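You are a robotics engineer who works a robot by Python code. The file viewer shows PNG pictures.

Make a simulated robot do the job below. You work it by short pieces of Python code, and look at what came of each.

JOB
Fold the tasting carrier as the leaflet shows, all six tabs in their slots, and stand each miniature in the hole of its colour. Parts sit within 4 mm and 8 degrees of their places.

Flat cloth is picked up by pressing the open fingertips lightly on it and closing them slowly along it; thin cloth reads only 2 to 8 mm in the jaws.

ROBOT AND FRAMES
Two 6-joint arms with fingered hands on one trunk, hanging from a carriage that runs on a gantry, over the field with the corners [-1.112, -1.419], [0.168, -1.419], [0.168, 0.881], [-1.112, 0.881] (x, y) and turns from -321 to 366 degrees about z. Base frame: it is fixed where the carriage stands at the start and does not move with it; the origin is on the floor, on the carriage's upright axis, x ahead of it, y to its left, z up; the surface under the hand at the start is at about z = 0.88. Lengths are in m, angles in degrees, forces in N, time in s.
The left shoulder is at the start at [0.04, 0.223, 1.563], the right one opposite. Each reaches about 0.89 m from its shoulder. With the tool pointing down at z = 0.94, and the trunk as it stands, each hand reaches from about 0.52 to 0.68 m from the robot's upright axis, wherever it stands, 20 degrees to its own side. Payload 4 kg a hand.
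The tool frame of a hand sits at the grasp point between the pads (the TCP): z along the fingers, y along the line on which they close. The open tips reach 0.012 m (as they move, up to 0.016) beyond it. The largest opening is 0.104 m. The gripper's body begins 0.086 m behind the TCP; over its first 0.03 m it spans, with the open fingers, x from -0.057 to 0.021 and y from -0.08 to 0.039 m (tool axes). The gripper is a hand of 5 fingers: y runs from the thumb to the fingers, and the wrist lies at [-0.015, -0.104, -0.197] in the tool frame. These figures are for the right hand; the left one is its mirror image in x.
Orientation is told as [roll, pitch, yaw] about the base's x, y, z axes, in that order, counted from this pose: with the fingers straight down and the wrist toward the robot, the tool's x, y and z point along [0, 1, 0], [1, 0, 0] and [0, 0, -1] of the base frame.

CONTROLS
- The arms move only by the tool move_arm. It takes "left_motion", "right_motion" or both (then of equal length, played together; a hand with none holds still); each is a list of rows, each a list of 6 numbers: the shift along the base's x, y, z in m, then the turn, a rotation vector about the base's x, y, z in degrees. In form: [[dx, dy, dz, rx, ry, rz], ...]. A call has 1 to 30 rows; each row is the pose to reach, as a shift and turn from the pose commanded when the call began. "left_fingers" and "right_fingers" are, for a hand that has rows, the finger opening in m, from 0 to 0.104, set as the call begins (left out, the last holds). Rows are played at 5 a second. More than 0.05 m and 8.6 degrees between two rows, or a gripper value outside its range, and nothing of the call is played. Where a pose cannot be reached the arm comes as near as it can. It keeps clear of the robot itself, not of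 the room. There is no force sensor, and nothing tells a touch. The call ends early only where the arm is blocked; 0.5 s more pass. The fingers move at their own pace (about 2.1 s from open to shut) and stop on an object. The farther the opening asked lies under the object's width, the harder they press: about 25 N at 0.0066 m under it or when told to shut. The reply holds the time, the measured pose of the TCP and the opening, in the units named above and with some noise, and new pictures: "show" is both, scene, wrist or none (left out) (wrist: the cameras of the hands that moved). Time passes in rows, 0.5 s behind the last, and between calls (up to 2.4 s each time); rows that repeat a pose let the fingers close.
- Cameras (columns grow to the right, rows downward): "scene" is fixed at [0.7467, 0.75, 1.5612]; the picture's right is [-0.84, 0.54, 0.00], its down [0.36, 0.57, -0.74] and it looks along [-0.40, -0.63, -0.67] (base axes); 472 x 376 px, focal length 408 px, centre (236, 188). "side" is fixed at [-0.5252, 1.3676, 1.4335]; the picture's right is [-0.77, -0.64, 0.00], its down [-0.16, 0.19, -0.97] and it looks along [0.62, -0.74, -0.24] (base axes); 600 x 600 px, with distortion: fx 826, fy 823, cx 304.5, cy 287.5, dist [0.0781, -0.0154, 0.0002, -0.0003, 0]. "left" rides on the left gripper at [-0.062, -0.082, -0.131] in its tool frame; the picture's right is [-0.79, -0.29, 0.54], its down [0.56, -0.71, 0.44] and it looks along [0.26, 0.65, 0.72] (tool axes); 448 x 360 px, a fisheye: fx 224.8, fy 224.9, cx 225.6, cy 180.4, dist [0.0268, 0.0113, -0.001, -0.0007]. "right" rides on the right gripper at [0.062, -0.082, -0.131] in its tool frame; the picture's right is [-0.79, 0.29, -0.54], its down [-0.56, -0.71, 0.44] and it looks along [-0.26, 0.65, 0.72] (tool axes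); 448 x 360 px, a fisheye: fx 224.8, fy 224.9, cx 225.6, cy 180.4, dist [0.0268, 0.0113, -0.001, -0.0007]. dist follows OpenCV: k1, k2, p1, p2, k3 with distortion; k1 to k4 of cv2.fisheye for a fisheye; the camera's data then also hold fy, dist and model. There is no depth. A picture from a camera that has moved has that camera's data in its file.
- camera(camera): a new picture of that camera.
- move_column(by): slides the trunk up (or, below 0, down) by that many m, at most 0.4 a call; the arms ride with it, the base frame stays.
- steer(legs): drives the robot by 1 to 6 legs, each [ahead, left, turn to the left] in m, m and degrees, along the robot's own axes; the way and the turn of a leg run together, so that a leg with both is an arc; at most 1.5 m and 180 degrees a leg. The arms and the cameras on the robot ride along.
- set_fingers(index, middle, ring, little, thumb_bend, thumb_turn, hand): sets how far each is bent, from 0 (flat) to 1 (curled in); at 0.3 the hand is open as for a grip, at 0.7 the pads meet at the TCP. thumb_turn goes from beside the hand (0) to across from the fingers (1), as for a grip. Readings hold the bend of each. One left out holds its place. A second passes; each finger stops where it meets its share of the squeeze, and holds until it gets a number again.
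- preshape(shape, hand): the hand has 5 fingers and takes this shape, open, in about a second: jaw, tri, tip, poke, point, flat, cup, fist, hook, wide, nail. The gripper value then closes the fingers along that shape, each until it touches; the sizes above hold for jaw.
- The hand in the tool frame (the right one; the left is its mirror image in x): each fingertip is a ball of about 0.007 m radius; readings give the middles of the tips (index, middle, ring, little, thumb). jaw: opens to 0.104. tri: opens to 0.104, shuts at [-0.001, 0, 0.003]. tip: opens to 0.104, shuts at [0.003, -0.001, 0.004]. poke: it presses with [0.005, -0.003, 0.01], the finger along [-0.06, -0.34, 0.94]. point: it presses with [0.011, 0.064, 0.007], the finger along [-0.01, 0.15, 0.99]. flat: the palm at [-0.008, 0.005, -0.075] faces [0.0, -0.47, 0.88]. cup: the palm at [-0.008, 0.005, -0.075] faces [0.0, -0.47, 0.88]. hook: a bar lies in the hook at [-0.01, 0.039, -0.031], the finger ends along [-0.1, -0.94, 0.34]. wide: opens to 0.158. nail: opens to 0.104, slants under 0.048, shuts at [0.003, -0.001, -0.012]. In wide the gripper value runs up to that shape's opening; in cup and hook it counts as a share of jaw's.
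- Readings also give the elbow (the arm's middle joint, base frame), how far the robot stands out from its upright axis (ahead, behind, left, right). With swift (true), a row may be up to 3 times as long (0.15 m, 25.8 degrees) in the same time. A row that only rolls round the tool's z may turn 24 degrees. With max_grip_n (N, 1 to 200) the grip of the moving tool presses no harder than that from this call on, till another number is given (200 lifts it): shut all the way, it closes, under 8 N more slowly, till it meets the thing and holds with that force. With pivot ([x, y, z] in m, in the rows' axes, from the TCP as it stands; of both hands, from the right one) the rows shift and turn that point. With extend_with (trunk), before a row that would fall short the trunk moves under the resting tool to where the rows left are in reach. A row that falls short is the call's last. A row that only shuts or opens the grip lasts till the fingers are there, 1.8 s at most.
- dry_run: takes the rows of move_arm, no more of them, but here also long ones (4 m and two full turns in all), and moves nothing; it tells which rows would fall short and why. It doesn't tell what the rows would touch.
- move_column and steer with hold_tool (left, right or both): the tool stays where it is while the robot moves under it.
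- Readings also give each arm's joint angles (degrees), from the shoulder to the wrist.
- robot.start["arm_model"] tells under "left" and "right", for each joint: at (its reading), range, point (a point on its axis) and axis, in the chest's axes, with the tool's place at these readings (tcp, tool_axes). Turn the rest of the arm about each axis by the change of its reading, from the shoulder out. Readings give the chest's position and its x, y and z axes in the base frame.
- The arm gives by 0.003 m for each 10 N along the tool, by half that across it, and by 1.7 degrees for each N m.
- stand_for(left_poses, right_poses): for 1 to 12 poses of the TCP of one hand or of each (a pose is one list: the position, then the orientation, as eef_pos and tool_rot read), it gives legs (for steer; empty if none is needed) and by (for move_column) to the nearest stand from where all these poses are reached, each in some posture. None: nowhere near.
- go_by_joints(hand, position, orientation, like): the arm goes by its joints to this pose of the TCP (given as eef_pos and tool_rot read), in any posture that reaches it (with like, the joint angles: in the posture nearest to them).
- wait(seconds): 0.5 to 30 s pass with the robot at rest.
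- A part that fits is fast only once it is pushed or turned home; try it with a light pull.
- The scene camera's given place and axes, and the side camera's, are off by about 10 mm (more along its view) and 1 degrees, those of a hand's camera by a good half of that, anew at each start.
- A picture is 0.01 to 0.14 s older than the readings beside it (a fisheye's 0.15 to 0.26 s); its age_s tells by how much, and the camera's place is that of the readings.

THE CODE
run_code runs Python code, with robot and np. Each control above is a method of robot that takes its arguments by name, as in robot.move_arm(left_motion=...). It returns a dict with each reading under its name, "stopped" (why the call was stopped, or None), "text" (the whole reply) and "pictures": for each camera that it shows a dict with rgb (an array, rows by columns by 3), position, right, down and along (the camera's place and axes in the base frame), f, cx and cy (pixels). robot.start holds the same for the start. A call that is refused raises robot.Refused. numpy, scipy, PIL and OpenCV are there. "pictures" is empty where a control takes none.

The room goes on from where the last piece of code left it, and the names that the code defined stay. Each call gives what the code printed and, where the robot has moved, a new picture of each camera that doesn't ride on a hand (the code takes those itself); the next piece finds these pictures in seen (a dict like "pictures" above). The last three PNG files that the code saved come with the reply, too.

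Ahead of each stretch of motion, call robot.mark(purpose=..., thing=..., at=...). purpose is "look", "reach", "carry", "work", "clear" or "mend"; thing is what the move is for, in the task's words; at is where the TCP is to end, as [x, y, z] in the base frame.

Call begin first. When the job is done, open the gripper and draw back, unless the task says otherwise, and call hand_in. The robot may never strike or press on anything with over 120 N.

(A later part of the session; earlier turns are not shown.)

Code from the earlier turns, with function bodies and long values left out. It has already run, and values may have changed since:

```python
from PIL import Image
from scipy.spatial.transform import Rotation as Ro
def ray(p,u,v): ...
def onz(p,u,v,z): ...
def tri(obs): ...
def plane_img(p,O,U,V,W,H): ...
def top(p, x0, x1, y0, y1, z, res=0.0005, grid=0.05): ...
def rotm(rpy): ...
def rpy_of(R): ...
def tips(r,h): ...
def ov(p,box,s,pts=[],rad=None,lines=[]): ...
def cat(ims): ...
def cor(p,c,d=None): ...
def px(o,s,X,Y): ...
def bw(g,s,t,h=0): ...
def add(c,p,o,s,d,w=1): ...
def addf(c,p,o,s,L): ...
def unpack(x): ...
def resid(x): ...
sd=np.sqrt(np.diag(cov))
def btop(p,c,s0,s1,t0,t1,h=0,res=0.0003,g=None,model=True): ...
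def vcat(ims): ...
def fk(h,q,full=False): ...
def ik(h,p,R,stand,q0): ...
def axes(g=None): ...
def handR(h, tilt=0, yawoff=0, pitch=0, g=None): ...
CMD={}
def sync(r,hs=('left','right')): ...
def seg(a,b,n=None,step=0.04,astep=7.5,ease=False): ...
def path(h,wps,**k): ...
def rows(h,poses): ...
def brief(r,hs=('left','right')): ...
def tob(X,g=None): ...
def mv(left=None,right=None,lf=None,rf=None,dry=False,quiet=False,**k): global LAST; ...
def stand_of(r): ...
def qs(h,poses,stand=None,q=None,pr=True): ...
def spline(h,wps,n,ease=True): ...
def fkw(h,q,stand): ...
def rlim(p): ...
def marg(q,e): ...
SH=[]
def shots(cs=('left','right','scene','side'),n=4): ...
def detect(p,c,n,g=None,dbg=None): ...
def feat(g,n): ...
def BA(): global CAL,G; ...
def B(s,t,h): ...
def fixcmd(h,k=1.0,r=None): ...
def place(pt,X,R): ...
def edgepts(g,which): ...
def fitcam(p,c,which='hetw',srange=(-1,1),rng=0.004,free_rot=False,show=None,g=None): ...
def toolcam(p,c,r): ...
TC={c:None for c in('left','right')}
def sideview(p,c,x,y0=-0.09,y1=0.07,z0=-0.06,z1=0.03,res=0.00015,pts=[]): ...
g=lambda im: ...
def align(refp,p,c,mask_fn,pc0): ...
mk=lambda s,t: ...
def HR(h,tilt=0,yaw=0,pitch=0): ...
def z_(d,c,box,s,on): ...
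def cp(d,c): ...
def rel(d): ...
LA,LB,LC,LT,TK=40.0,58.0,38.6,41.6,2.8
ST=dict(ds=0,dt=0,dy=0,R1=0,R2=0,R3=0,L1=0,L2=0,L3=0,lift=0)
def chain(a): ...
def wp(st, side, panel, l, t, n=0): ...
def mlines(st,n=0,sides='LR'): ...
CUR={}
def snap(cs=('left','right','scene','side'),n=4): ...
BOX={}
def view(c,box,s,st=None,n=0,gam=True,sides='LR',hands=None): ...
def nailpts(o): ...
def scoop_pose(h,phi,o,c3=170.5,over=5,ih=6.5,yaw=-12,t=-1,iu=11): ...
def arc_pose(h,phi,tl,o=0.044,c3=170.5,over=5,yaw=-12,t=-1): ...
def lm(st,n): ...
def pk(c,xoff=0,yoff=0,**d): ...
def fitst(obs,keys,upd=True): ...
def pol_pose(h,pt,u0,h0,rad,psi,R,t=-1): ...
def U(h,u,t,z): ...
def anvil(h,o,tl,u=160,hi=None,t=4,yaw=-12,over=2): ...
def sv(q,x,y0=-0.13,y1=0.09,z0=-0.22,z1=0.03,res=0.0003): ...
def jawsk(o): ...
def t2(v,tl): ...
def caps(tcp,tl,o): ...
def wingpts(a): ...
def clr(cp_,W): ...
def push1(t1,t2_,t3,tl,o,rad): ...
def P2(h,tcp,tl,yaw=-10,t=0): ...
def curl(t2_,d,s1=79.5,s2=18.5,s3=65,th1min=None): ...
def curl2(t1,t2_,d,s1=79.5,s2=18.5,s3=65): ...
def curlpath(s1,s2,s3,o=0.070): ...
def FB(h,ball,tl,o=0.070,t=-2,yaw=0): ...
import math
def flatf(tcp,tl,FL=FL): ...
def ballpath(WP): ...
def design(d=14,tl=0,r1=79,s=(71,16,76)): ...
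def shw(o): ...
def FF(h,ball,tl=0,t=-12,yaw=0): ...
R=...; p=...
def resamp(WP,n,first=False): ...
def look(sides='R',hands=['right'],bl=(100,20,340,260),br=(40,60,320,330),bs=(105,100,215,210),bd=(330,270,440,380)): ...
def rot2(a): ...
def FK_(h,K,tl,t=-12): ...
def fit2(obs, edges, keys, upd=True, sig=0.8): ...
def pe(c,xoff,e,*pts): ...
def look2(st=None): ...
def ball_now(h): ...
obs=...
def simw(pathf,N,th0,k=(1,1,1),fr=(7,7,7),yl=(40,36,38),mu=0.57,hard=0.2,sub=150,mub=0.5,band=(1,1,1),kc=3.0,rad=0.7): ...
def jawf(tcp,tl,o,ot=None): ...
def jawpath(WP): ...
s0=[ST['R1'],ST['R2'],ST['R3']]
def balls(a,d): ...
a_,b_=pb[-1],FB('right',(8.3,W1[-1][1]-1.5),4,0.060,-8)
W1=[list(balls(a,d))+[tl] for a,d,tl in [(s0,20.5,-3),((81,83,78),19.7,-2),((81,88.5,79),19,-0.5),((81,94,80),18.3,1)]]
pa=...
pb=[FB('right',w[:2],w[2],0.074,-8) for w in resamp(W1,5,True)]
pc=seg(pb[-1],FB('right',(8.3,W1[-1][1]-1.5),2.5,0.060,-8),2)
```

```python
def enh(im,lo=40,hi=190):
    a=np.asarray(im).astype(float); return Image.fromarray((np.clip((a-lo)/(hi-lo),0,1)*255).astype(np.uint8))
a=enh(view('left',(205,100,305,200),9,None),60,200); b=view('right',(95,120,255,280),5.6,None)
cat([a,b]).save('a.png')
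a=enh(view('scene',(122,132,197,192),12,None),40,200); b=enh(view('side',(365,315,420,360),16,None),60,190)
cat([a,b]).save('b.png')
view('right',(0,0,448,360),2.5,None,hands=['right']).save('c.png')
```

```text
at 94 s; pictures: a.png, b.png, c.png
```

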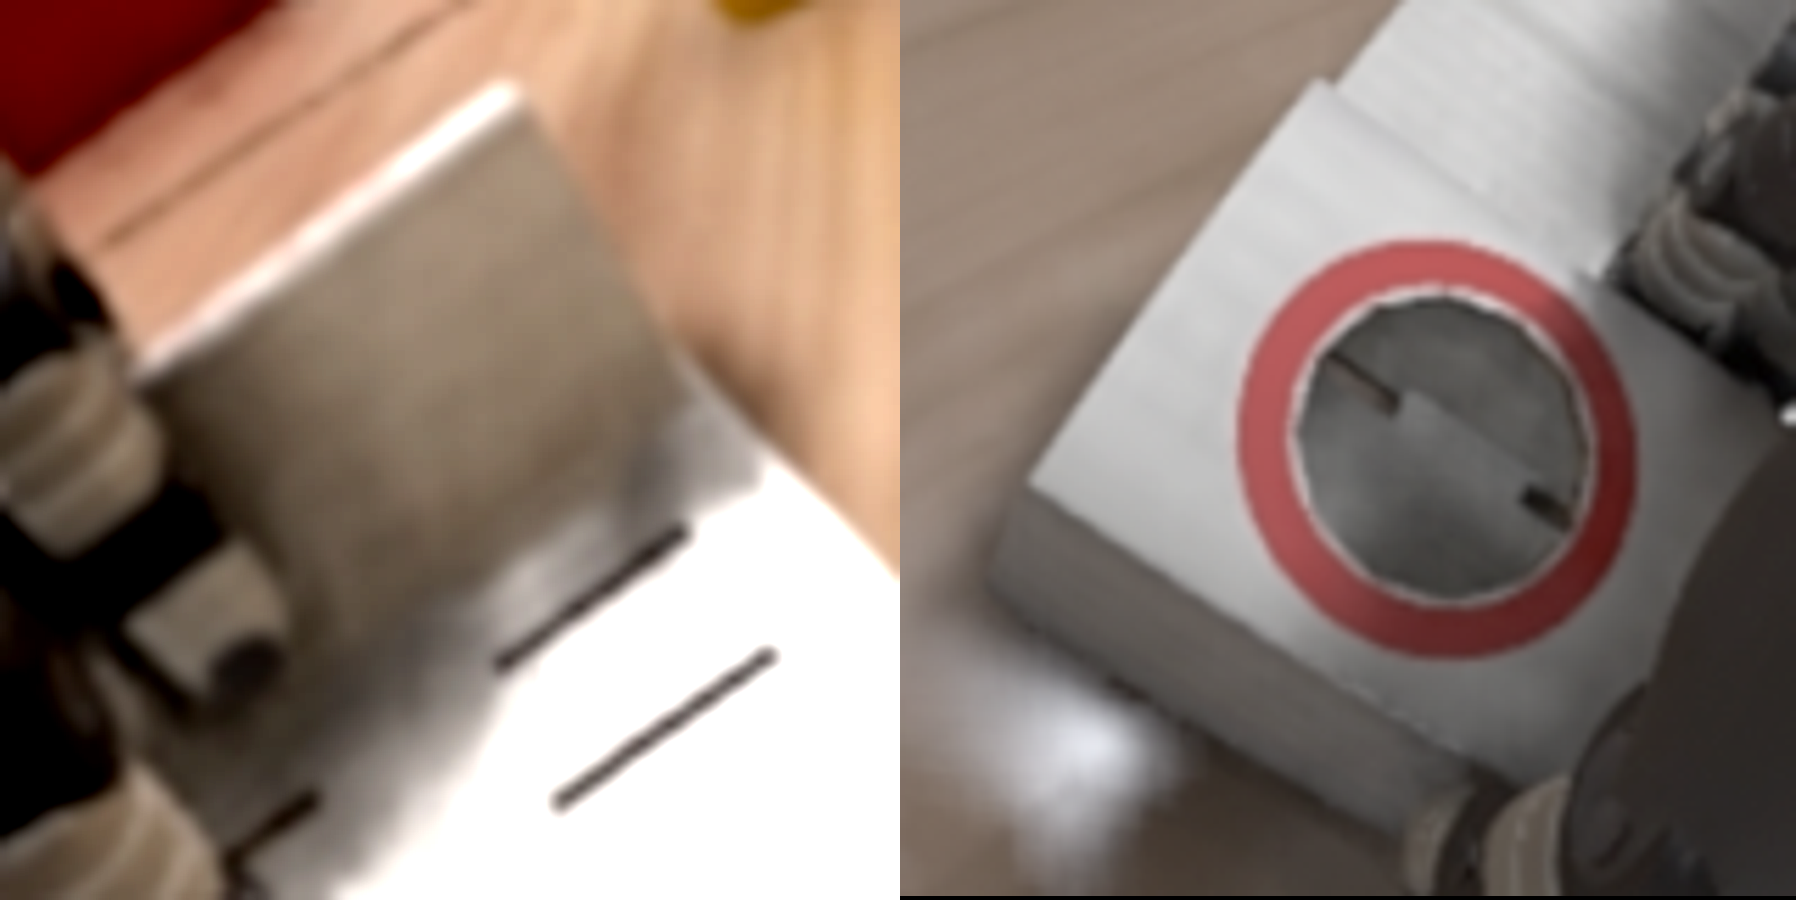

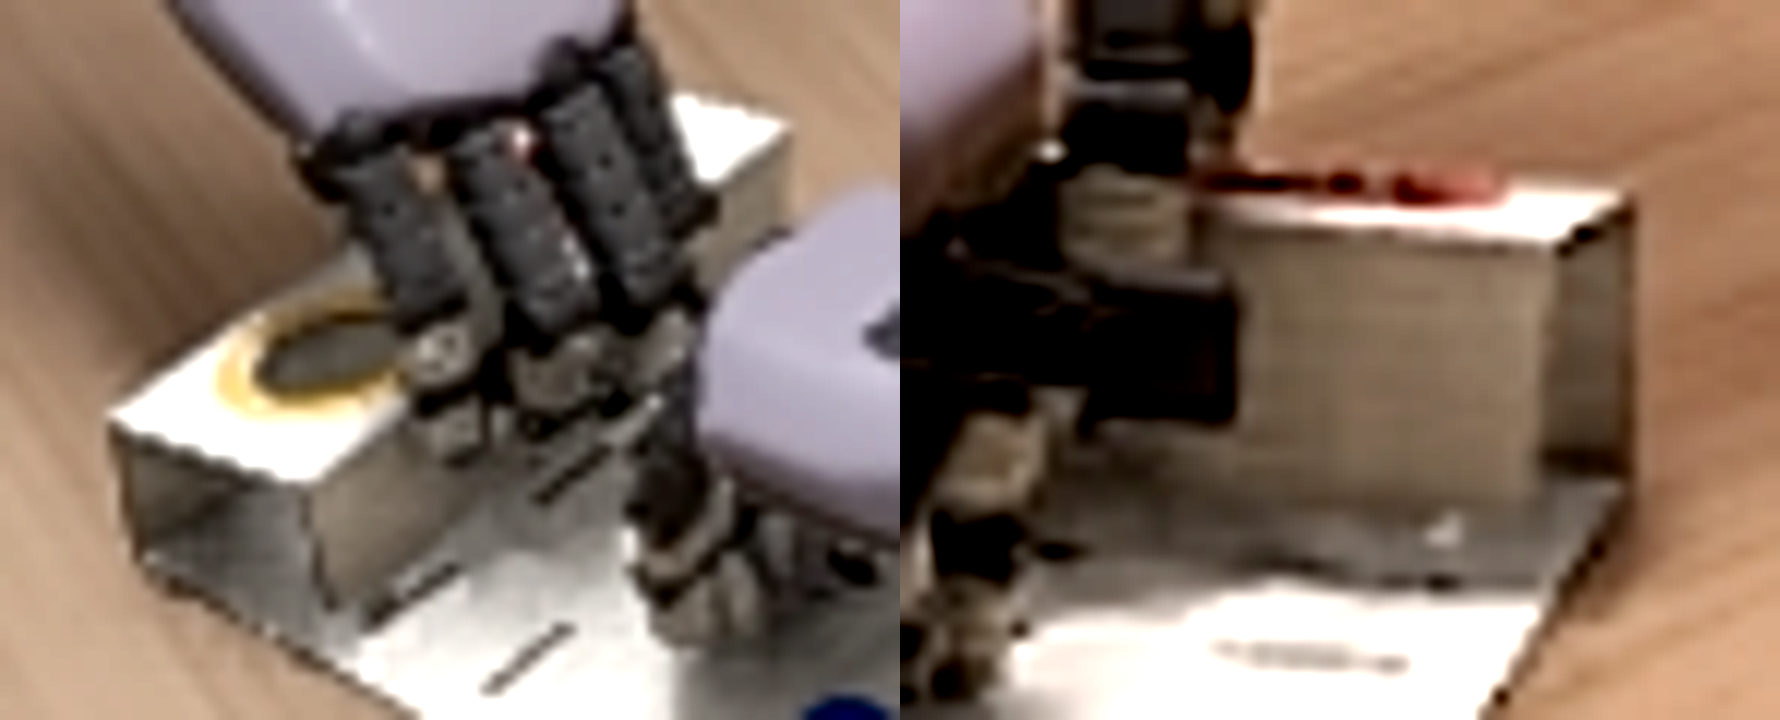

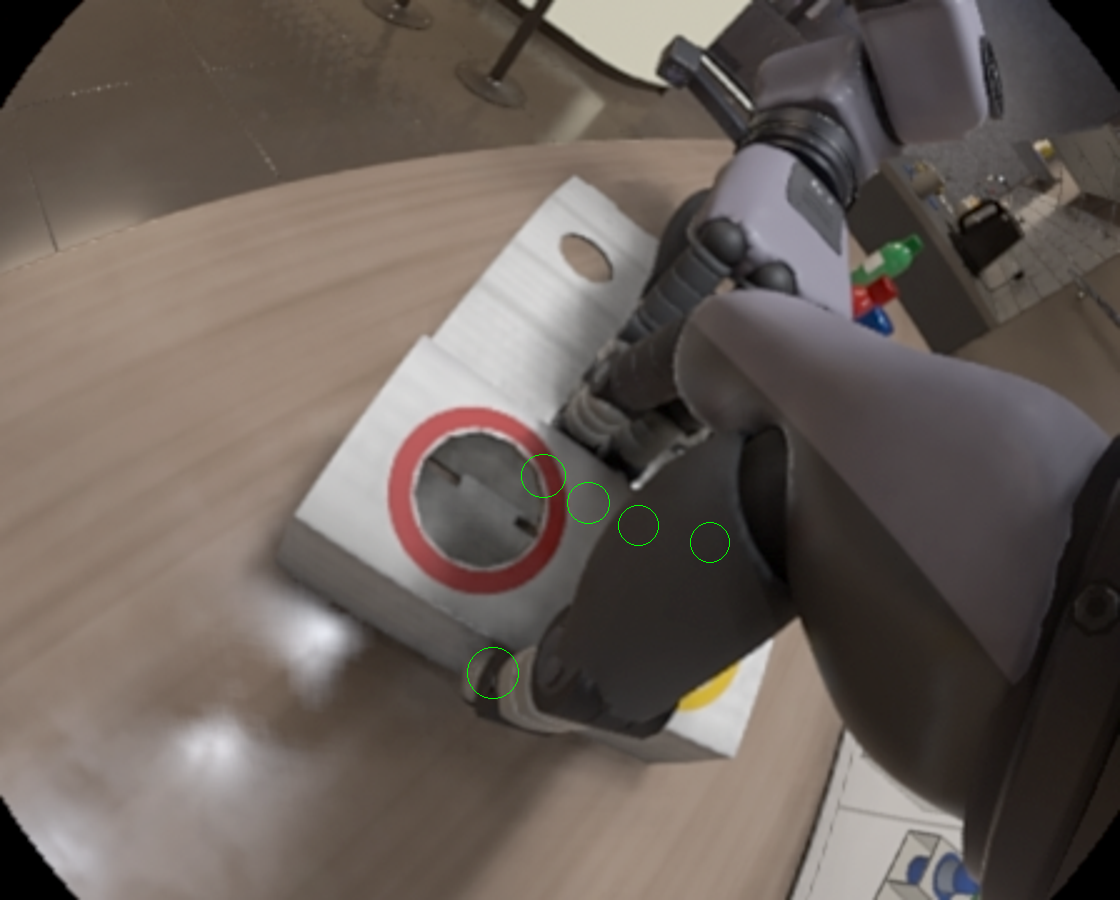

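```python
BOX['right']=((95,120,255,280),5.6)
obs=pk('left',0,c3_R_N_m=(515,92),e_R_N_o=(692,398),s_R_N=(592,598),s_L_N=(666,729))+pk('right',900,c2_R_N_m=(1030,483),c3_R_N_o=(1318,76),h_R_N_o=(1438,449))+pk('scene',0,c2_R_F_o=(108,412),c3_R_F_m=(308,485),c3_R_N_m=(793,123),e_R_F_o=(335,605),s_R_F=(410,595),s_L_F=(528,660),h_R_F_o=(330,352))+pk('side',900,c3_R_N_m=(1557,245),c2_R_N_o=(1637,187),e_R_N_o=(1535,505))
ed=pe('right',900,('R',3,LC,1.4),(1440,415),(1500,465))+pe('right',900,('R',3,LT,1.4),(1350,366),(1385,392))
fit2(obs,ed,['R1','R2','R3','ds','dt','dy'])
a=enh(view('left',(205,100,305,200),9,ST,n=-1.4),60,200); b=view('right',(95,120,255,280),5.6,ST,n=1.4)
cat([a,b]).save('a.png')
```

```text
{'R1': (93.9, 1.7), 'R2': (74.6, 2.0), 'R3': (106.3, 1.0), 'ds': (7.8, 0.9), 'dt': (3.2, 0.4), 'dy': (0.3, 0.4)} rms 0.78 [ 0.9  0.2 -0.4  1.3  0.  -0.2] edge res [-0.4  2.5 -1.1 -0.4]
R [[74.0, -1.4], [71.3, 38.5], [14.4, 50.0], [17.9, 8.6]]
at 94 s; pictures: a.png
```

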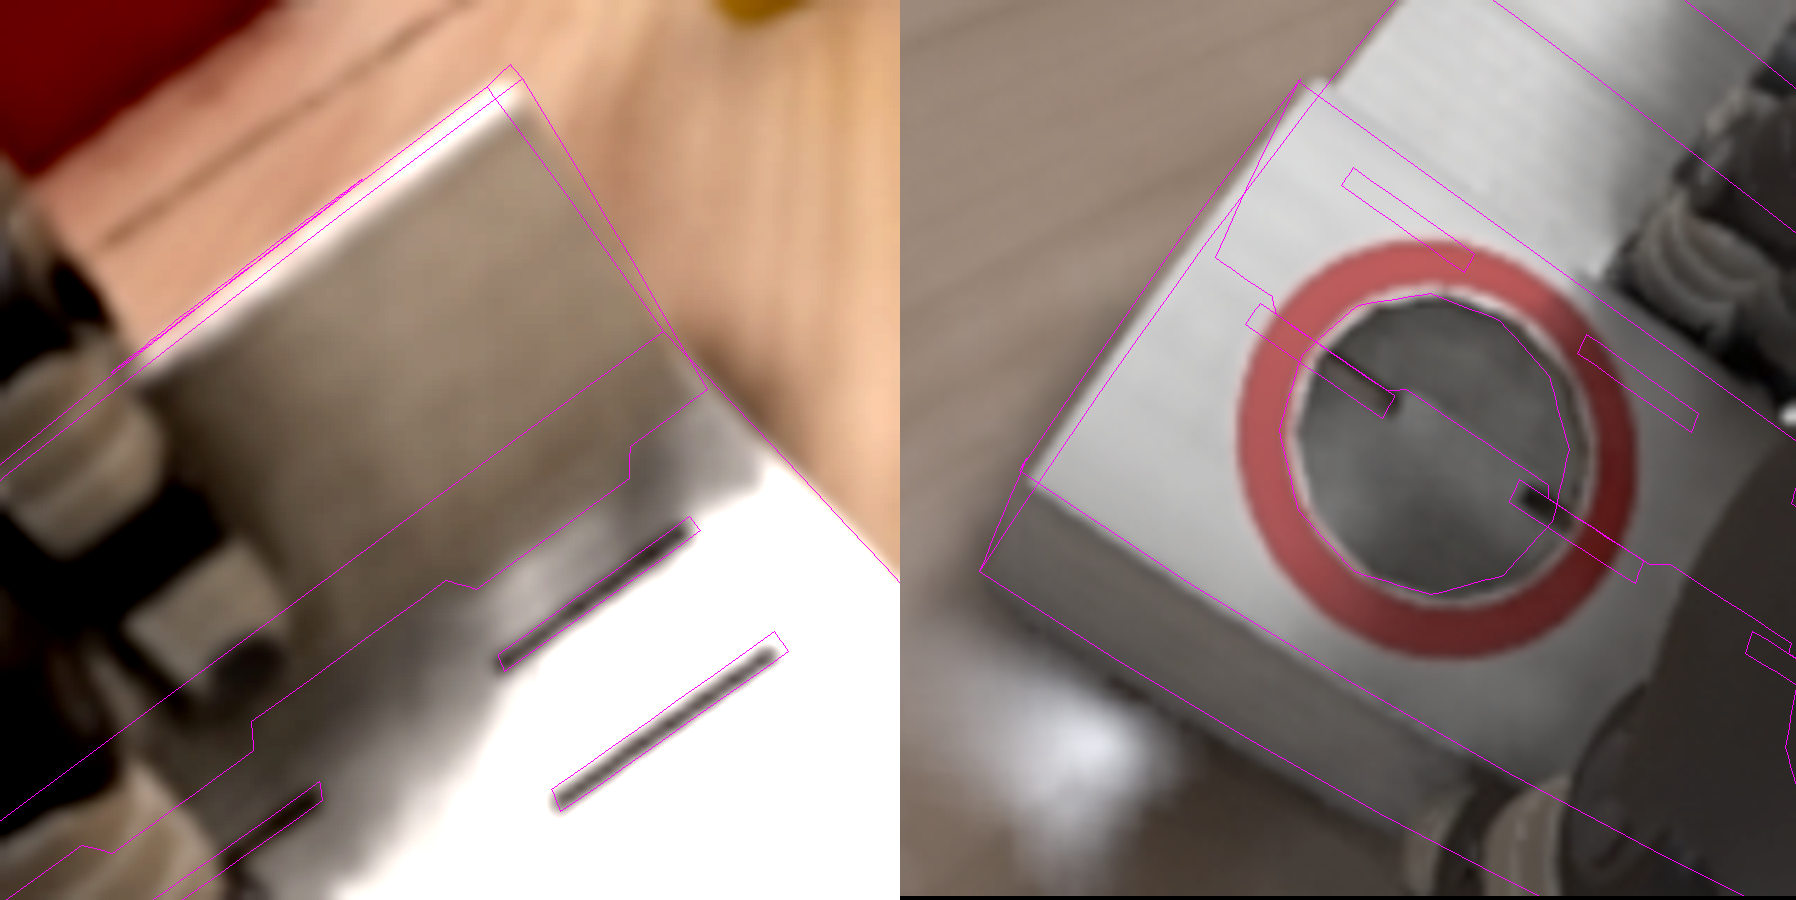

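```python
print(TC['right'])
def handpose(h,n=8):
    ps=[];Rs=[]
    for i in range(n):
        p=robot.camera(camera=h)['pictures'][h]; M=np.array([p['right'],p['down'],p['along']]).T
        t_=TC[h]; Rm=M@np.asarray(t_[1]).T; u,s_,vt=np.linalg.svd(Rm); Rm=u@vt
        ps.append(np.array(p['position'])-Rm@np.asarray(t_[0])); Rs.append(Rm)
    return np.mean(ps,0),Ro.from_matrix(Rs).mean().as_matrix(),np.std(ps,0)
p,R,sd=handpose('right'); print(np.round(tob(p)*1000,1),sd,np.round(tob(CMD['right'][0])*1000,1),np.round(Ro.from_matrix(R@CMD['right'][1].T).as_rotvec(degrees=True),2))
```

```text
{'position': array([ 0.05495645, -0.07855237, -0.13322805]), 'right': array([-0.78355401,  0.29334319, -0.54771231]), 'down': array([-0.56502453, -0.70308127,  0.43176479]), 'along': array([-0.25843171,  0.64778219,  0.71664959]), 'f': 224.8, 'cx': 225.6, 'cy': 180.4, 'fy': 224.9, 'dist': array([ 0.0268,  0.0113, -0.001 , -0.0007]), 'model': 'fisheye', 'age_s': 0.221, 'rgb': array([[[0, 0, 0],
        [0, 0, 0],
        [0, 0, 0],
        ...,
        [0, 0, 0],
        [0, 0, 0],
        [0, 0, 0]],

       [[0, 1, 0],
        [0, 0, 0],
        [0, 0, 0],
        ...,
        [0, 0, 0],
        [0, 0, 0],
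        [0, 1, 0]],

       [[0, 0, 0],
        [0, 0, 0],
        [0, 0, 0],
        ...,
        [0, 0, 0],
        [0, 0, 0],
        [0, 0, 0]],

       ...,

       [[0, 0, 0],
        [0, 0, 0],
        [0, 0, 0],
        ...,
        [0, 0, 0],
        [0, 0, 0],
        [0, 0, 1]],

       [[0, 0, 0],
        [0, 0, 0],
        [0, 0, 0],
        ...,
        [0, 0, 0],
        [0, 0, 0],
        [0, 0, 1]],

       [[0, 0, 0],
        [1, 0, 0],
        [0, 0, 0],
        ...,
        [0, 0, 0],
        [0, 0, 0],
        [0, 0, 0]]], shape=(360, 448, 3), dtype=uint8)}
Traceback (most recent call last):
  File "code96", line 9, in <module>
    p,R,sd=handpose('right'); print(np.round(tob(p)*1000,1),sd,np.round(tob(CMD['right'][0])*1000,1),np.round(Ro.from_matrix(R@CMD['right'][1].T).as_rotvec(degrees=True),2))
           ~~~~~~~~^^^^^^^^^
  File "code96", line 6, in handpose
    t_=TC[h]; Rm=M@np.asarray(t_[1]).T; u,s_,vt=np.linalg.svd(Rm); Rm=u@vt
                              ~~^^^
KeyError: 1
at 94 s; pictures: none, as the robot has not moved
```

```python
def handpose(h,n=8):
    ps=[];Rs=[]; t_=TC[h]; Mt=np.array([t_['right'],t_['down'],t_['along']]).T
    for i in range(n):
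        p=cor(robot.camera(camera=h)['pictures'][h],h); M=np.array([p['right'],p['down'],p['along']]).T
        Rm=M@Mt.T; u,s_,vt=np.linalg.svd(Rm); Rm=u@vt
        ps.append(np.array(p['position'])-Rm@t_['position']); Rs.append(Rm)
    return np.mean(ps,0),Ro.from_matrix(Rs).mean().as_matrix(),np.std(ps,0)
for h in('right','left'):
    p,R,sd=handpose(h); print(np.round(tob(p)*1000,1),np.round(sd*1000,2),np.round(tob(CMD[h][0])*1000,1),np.round(Ro.from_matrix(R@CMD[h][1].T).as_rotvec(degrees=True),2))
```

```text
[-36.1  -5.1  32.6] [0. 0. 0.] [-35.9  -4.7  33.3] [ 0.28 -0.21 -0.06]
[61.6 -0.4 10.4] [0. 0. 0.] [58.8 -4.   5.3] [-0.04 -0.49 -0.01]
at 94 s; pictures: none, as the robot has not moved
```

```python
def pose_from(p,h):
    t_=TC[h]; Mt=np.array([t_['right'],t_['down'],t_['along']]).T
    p=cor(p,h); M=np.array([p['right'],p['down'],p['along']]).T
    u,s_,vt=np.linalg.svd(M@Mt.T); Rm=u@vt
    return np.array(p['position'])-Rm@t_['position'],Rm
for s_ in SH[-11:]:
    if 'right' in s_:
        print(s_['r']['time'],[np.round((tob(pose_from(s_[h],h)[0])-tob(s_['r'][h+'_eef_pos']))*1000,1).tolist() for h in('right','left')])
```

```text
72.5 [[0.1, -0.4, 0.6], [1.3, -1.5, -1.8]]
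73.8 [[0.1, -0.4, 0.6], [1.3, -1.5, -1.8]]
74.7 [[0.1, -0.3, 0.6], [1.3, -1.5, -1.8]]
78.6 [[0.9, 0.1, 1.9], [1.3, -1.6, -1.9]]
80.9 [[-0.4, -0.9, 1.0], [1.3, -1.6, -1.8]]
80.9 [[-0.4, -0.9, 1.0], [1.3, -1.6, -1.8]]
83.3 [[1.3, -1.0, 1.3], [2.1, -0.8, -0.9]]
85.5 [[-0.8, 0.1, -0.1], [2.1, -0.8, -0.9]]
88.1 [[-0.3, -1.6, 0.2], [2.2, -0.7, -1.0]]
92.5 [[2.9, 0.5, 0.6], [1.1, -0.5, -0.3]]
at 94 s; pictures: none, as the robot has not moved
```

```python
def about(h,pose,piv,dtl,du,dh):
    p,R=pose; c=U(h,piv[0],ST['dt'],piv[1]); M=HR(h,dtl)@HR(h,0).T
    return (c+M@(p-c)+(U(h,du,0,dh)-U(h,0,0,0)),M@R)
ST['ds']=8.9
tg=about('right',CMD['right'],(15.3,42),-4.5,1.0,-7.2)
print(np.round(tob(tg[0])*1000,1))
pb=seg(CMD['right'],tg,4,ease=True)
robot.mark(purpose='work',thing="lower the right wing's tabs to their slots",at=[float(v) for v in tg[0]])
r=mv(right=pb+[pb[-1]])
ST.update(R1=90,R2=86,R3=94)
snap(n=8)
def look3(st=None):
    a=enh(view('left',(205,100,305,200),9,st,n=-1.4),50,230); b=view('right',(95,120,255,280),5.6,st,n=1.4)
    cat([a,b]).save('a.png')
    a=enh(view('scene',(122,132,197,192),12,st),30,220); b=enh(view('side',(365,315,420,360),16,st),50,210)
    cat([a,b]).save('b.png')
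look3()
```

```text
[-36.1  -4.7  23.8]
t 95.3 stopped None chest [-0.045, -0.2142, 1.4525]
  ! right joints allow a turn about the tool's z of: [10.0, -20.0]
right stz [-38.1  -5.3  24.4] err [-2.  -0.5  0.6] [-0.2 -0.4  0.1] open 0.0589 jaw [0.48, 0.48, 0.48, 0.5, 0.46, 1.0] q [30.1, -13.5, 0.0, 57.2, 26.8, -84.0, -85.9]
   tips [[-3.4, -13.9, 21.9], [-1.9, 4.3, 21.0], [-1.5, 23.7, 26.3], [-4.1, 44.4, 38.9], [-74.6, -4.9, 19.7]]
at 95 s; pictures: scene, side, a.png, b.png
```

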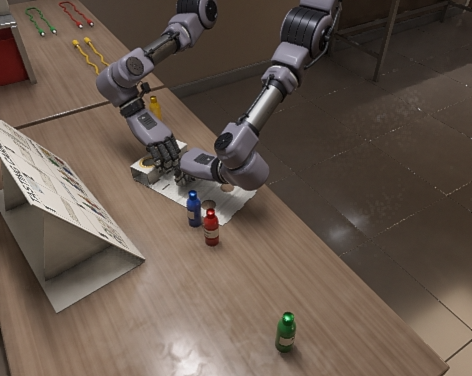

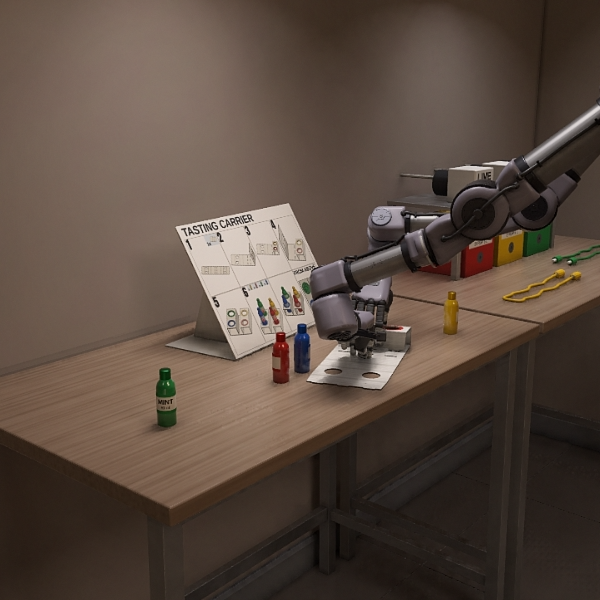

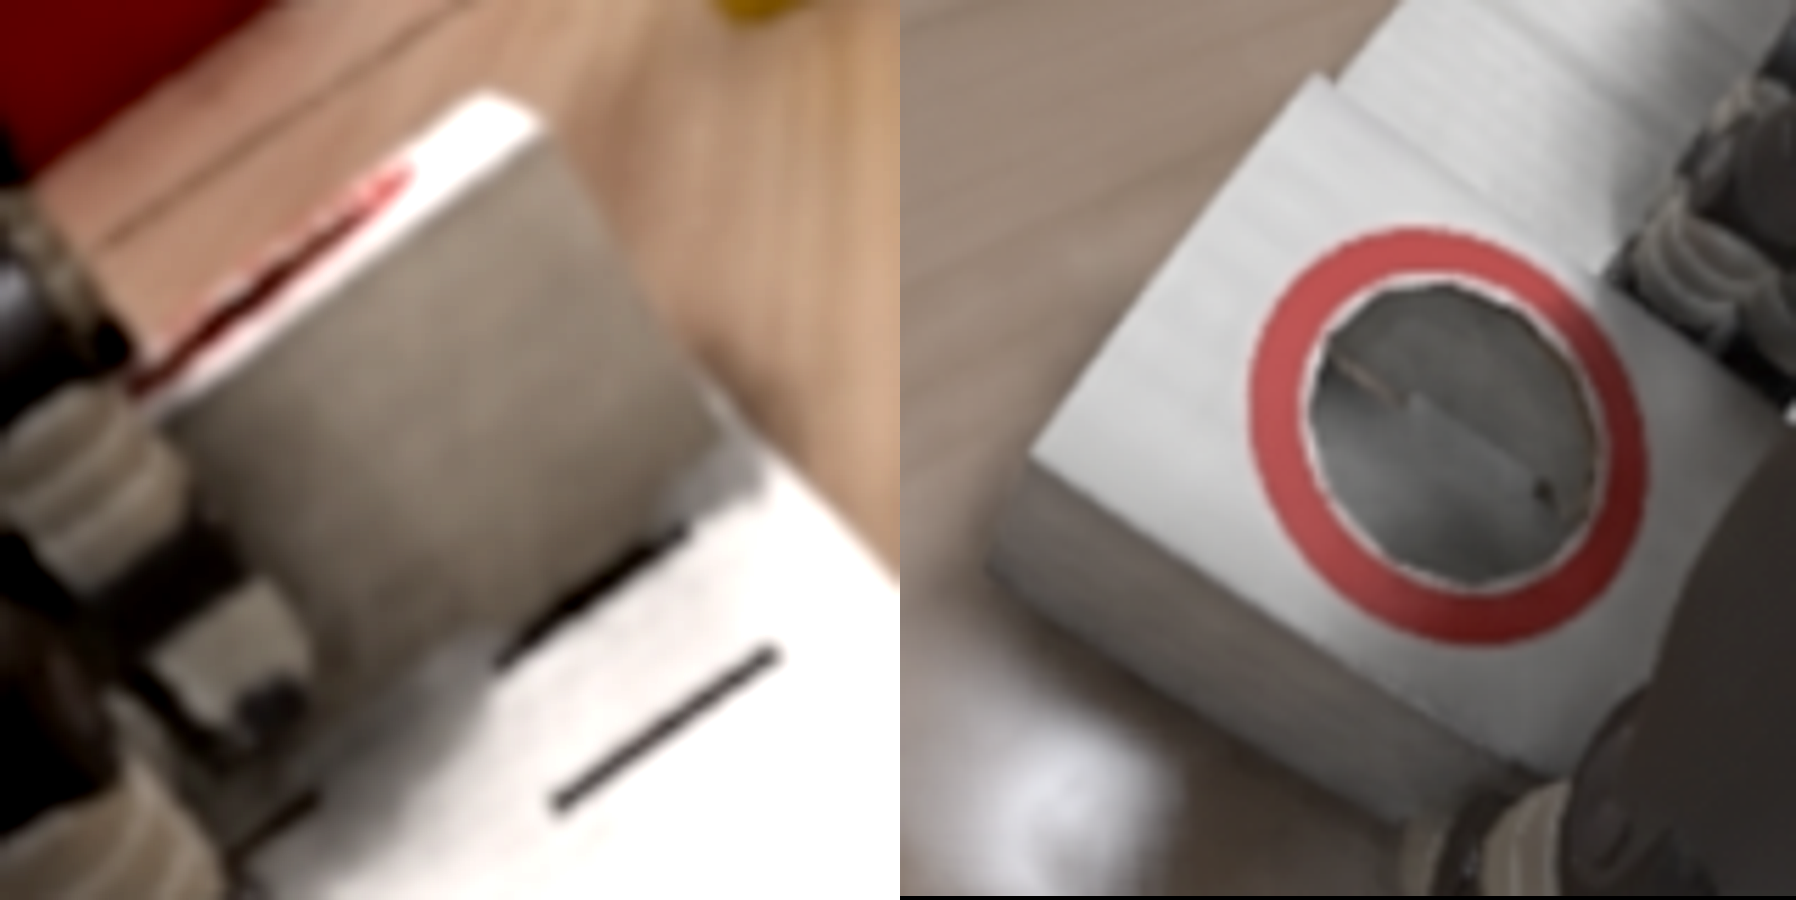

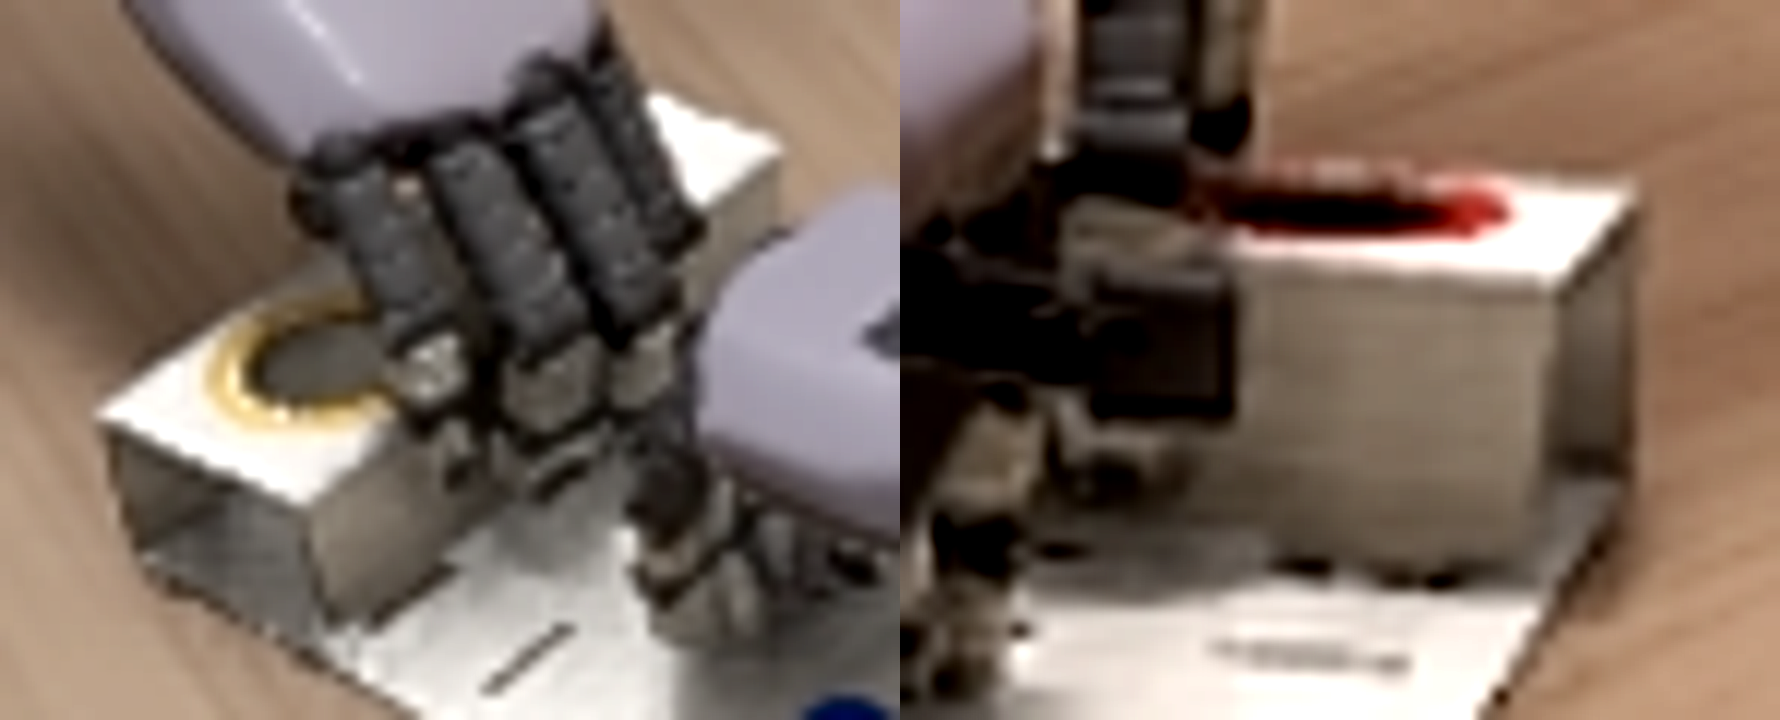

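```python
obs=pk('left',0,c3_R_N_m=(543,122),c2_R_N_o=(488,90),e_R_N_o=(722,432),s_L_N=(667,729))+pk('right',900,c2_R_N_m=(1031,453),c3_R_N_o=(1318,72),h_R_N_o=(1447,436))+pk('scene',0,c2_R_F_o=(100,410),c3_R_F_m=(303,505),c3_R_N_m=(783,145),e_R_F_o=(333,625),s_L_F=(528,660),h_R_F_o=(322,365))+pk('side',900,c3_R_N_m=(1557,283),c2_R_N_o=(1637,187),e_R_N_o=(1532,550),s_L_N=(1315,658))
ed=pe('right',900,('R',3,LC,1.4),(1445,412),(1510,465))+pe('right',900,('R',3,LT,1.4),(1350,360),(1390,390))
fit2(obs,ed,['R1','R2','R3','ds','dt','dy'])
a=enh(view('left',(245,140,305,200),15,ST,n=-1.4),40,230); b=enh(view('right',(165,168,225,228),15,ST,n=1.4),50,170)
c=enh(view('left',(245,140,305,200),15,None),40,230); d=enh(view('right',(165,168,225,228),15,None),50,170)
cat([a,b]).save('a.png'); cat([c,d]).save('b.png')
```

```text
{'R1': (87.2, 1.8), 'R2': (87.0, 2.0), 'R3': (96.0, 1.0), 'ds': (8.8, 1.1), 'dt': (3.3, 0.4), 'dy': (0.2, 0.3)} rms 0.89 [ 0.5 -0.  -0.   0.8 -0.8 -1. ] edge res [-0.7  2.  -1.1 -0.4]
R [[74.0, -1.4], [75.9, 38.6], [18.2, 44.4], [18.4, 2.8]]
at 95 s; pictures: a.png, b.png
```

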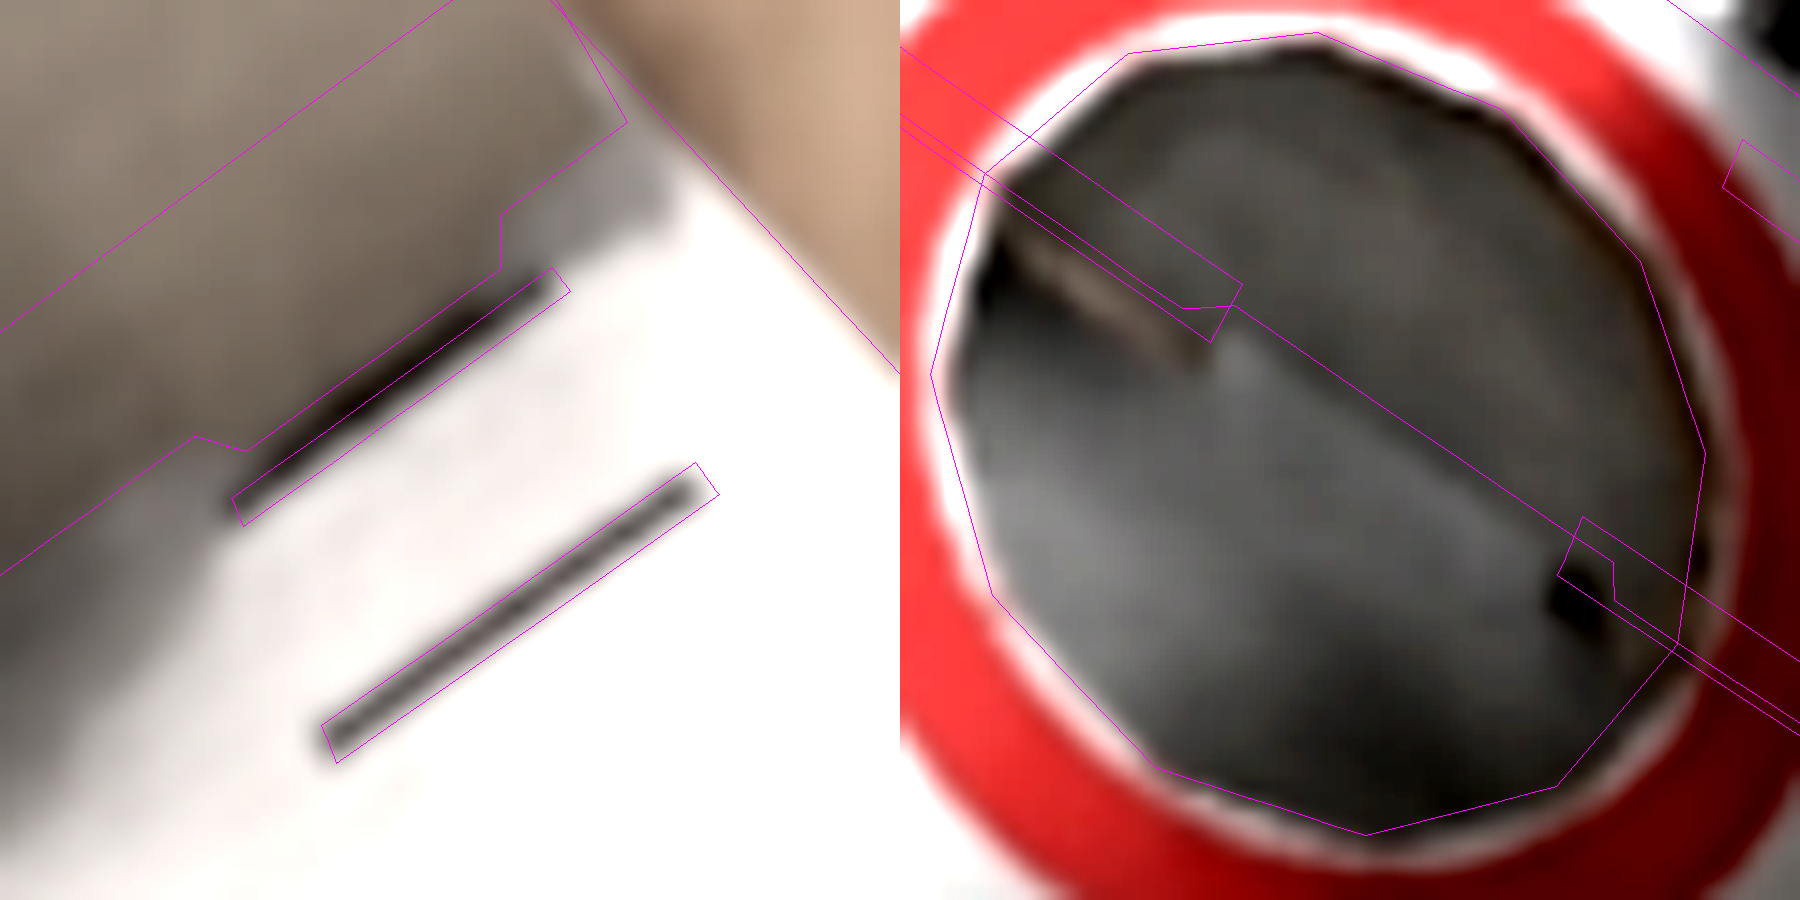

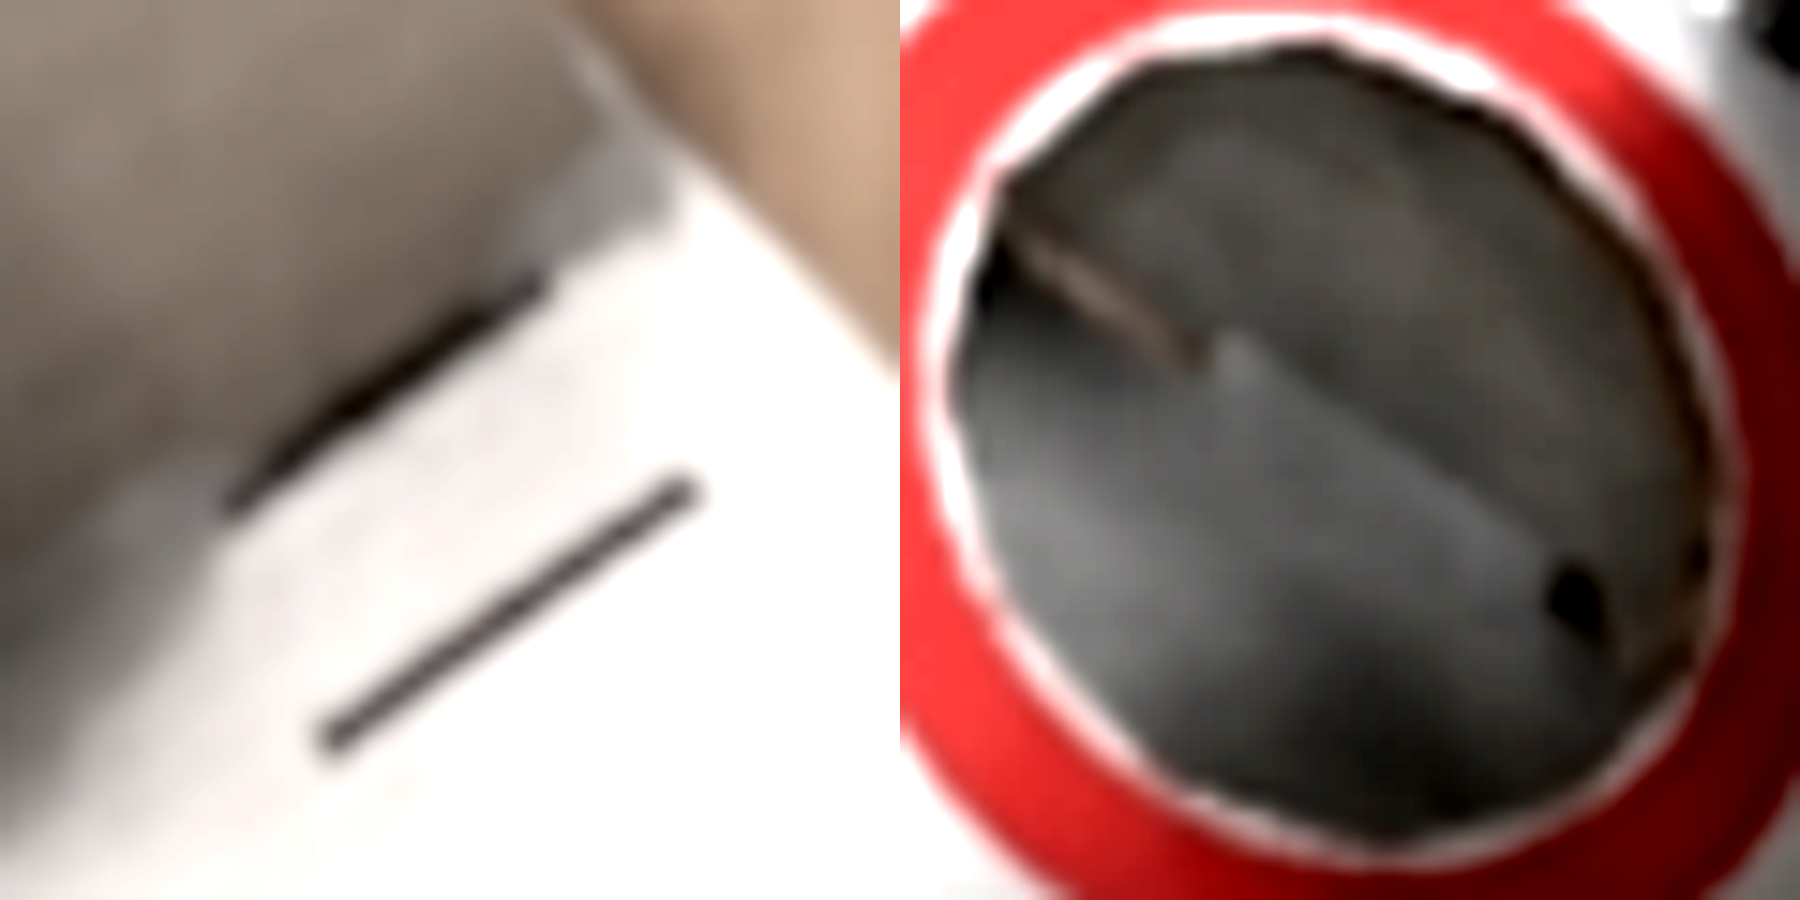

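```python
c0=CMD['right']
pb=[about('right',c0,(16,42),0,du,dh) for du,dh in [(-0.9,-0.8),(-1.4,-2),(-1.4,-4),(-1.4,-6),(-1.4,-7.5),(-1.4,-8.5)]]
robot.mark(purpose='work',thing="press the right wing's three tabs into their slots",at=[float(v) for v in pb[-1][0]])
r=mv(right=pb+[pb[-1]])
ST.update(R1=90,R2=90,R3=90)
snap(n=8); look3()
print(np.round(tob(pose_from(CUR['right'],'right')[0])*1000,1),np.round(tob(CMD['right'][0])*1000,1))
```

```text
t 96.8 stopped None chest [-0.045, -0.2143, 1.4525]
  ! right joints allow a turn about the tool's z of: [10.0, -20.0]
right stz [-36.6  -4.5  15.9] err [-1.9  0.2  0.6] [-0.1 -0.1  0.3] open 0.0588 jaw [0.49, 0.48, 0.48, 0.5, 0.46, 1.0] q [30.9, -13.4, 0.0, 54.4, 27.4, -82.3, -86.8]
   tips [[-1.9, -13.3, 13.6], [-1.9, 5.4, 13.1], [0.2, 24.4, 17.8], [-2.8, 45.4, 28.7], [-74.0, -4.9, 11.7]]
[-35.2  -5.1  15.2] [-34.7  -4.7  15.3]
at 97 s; pictures: scene, side, a.png, b.png
```

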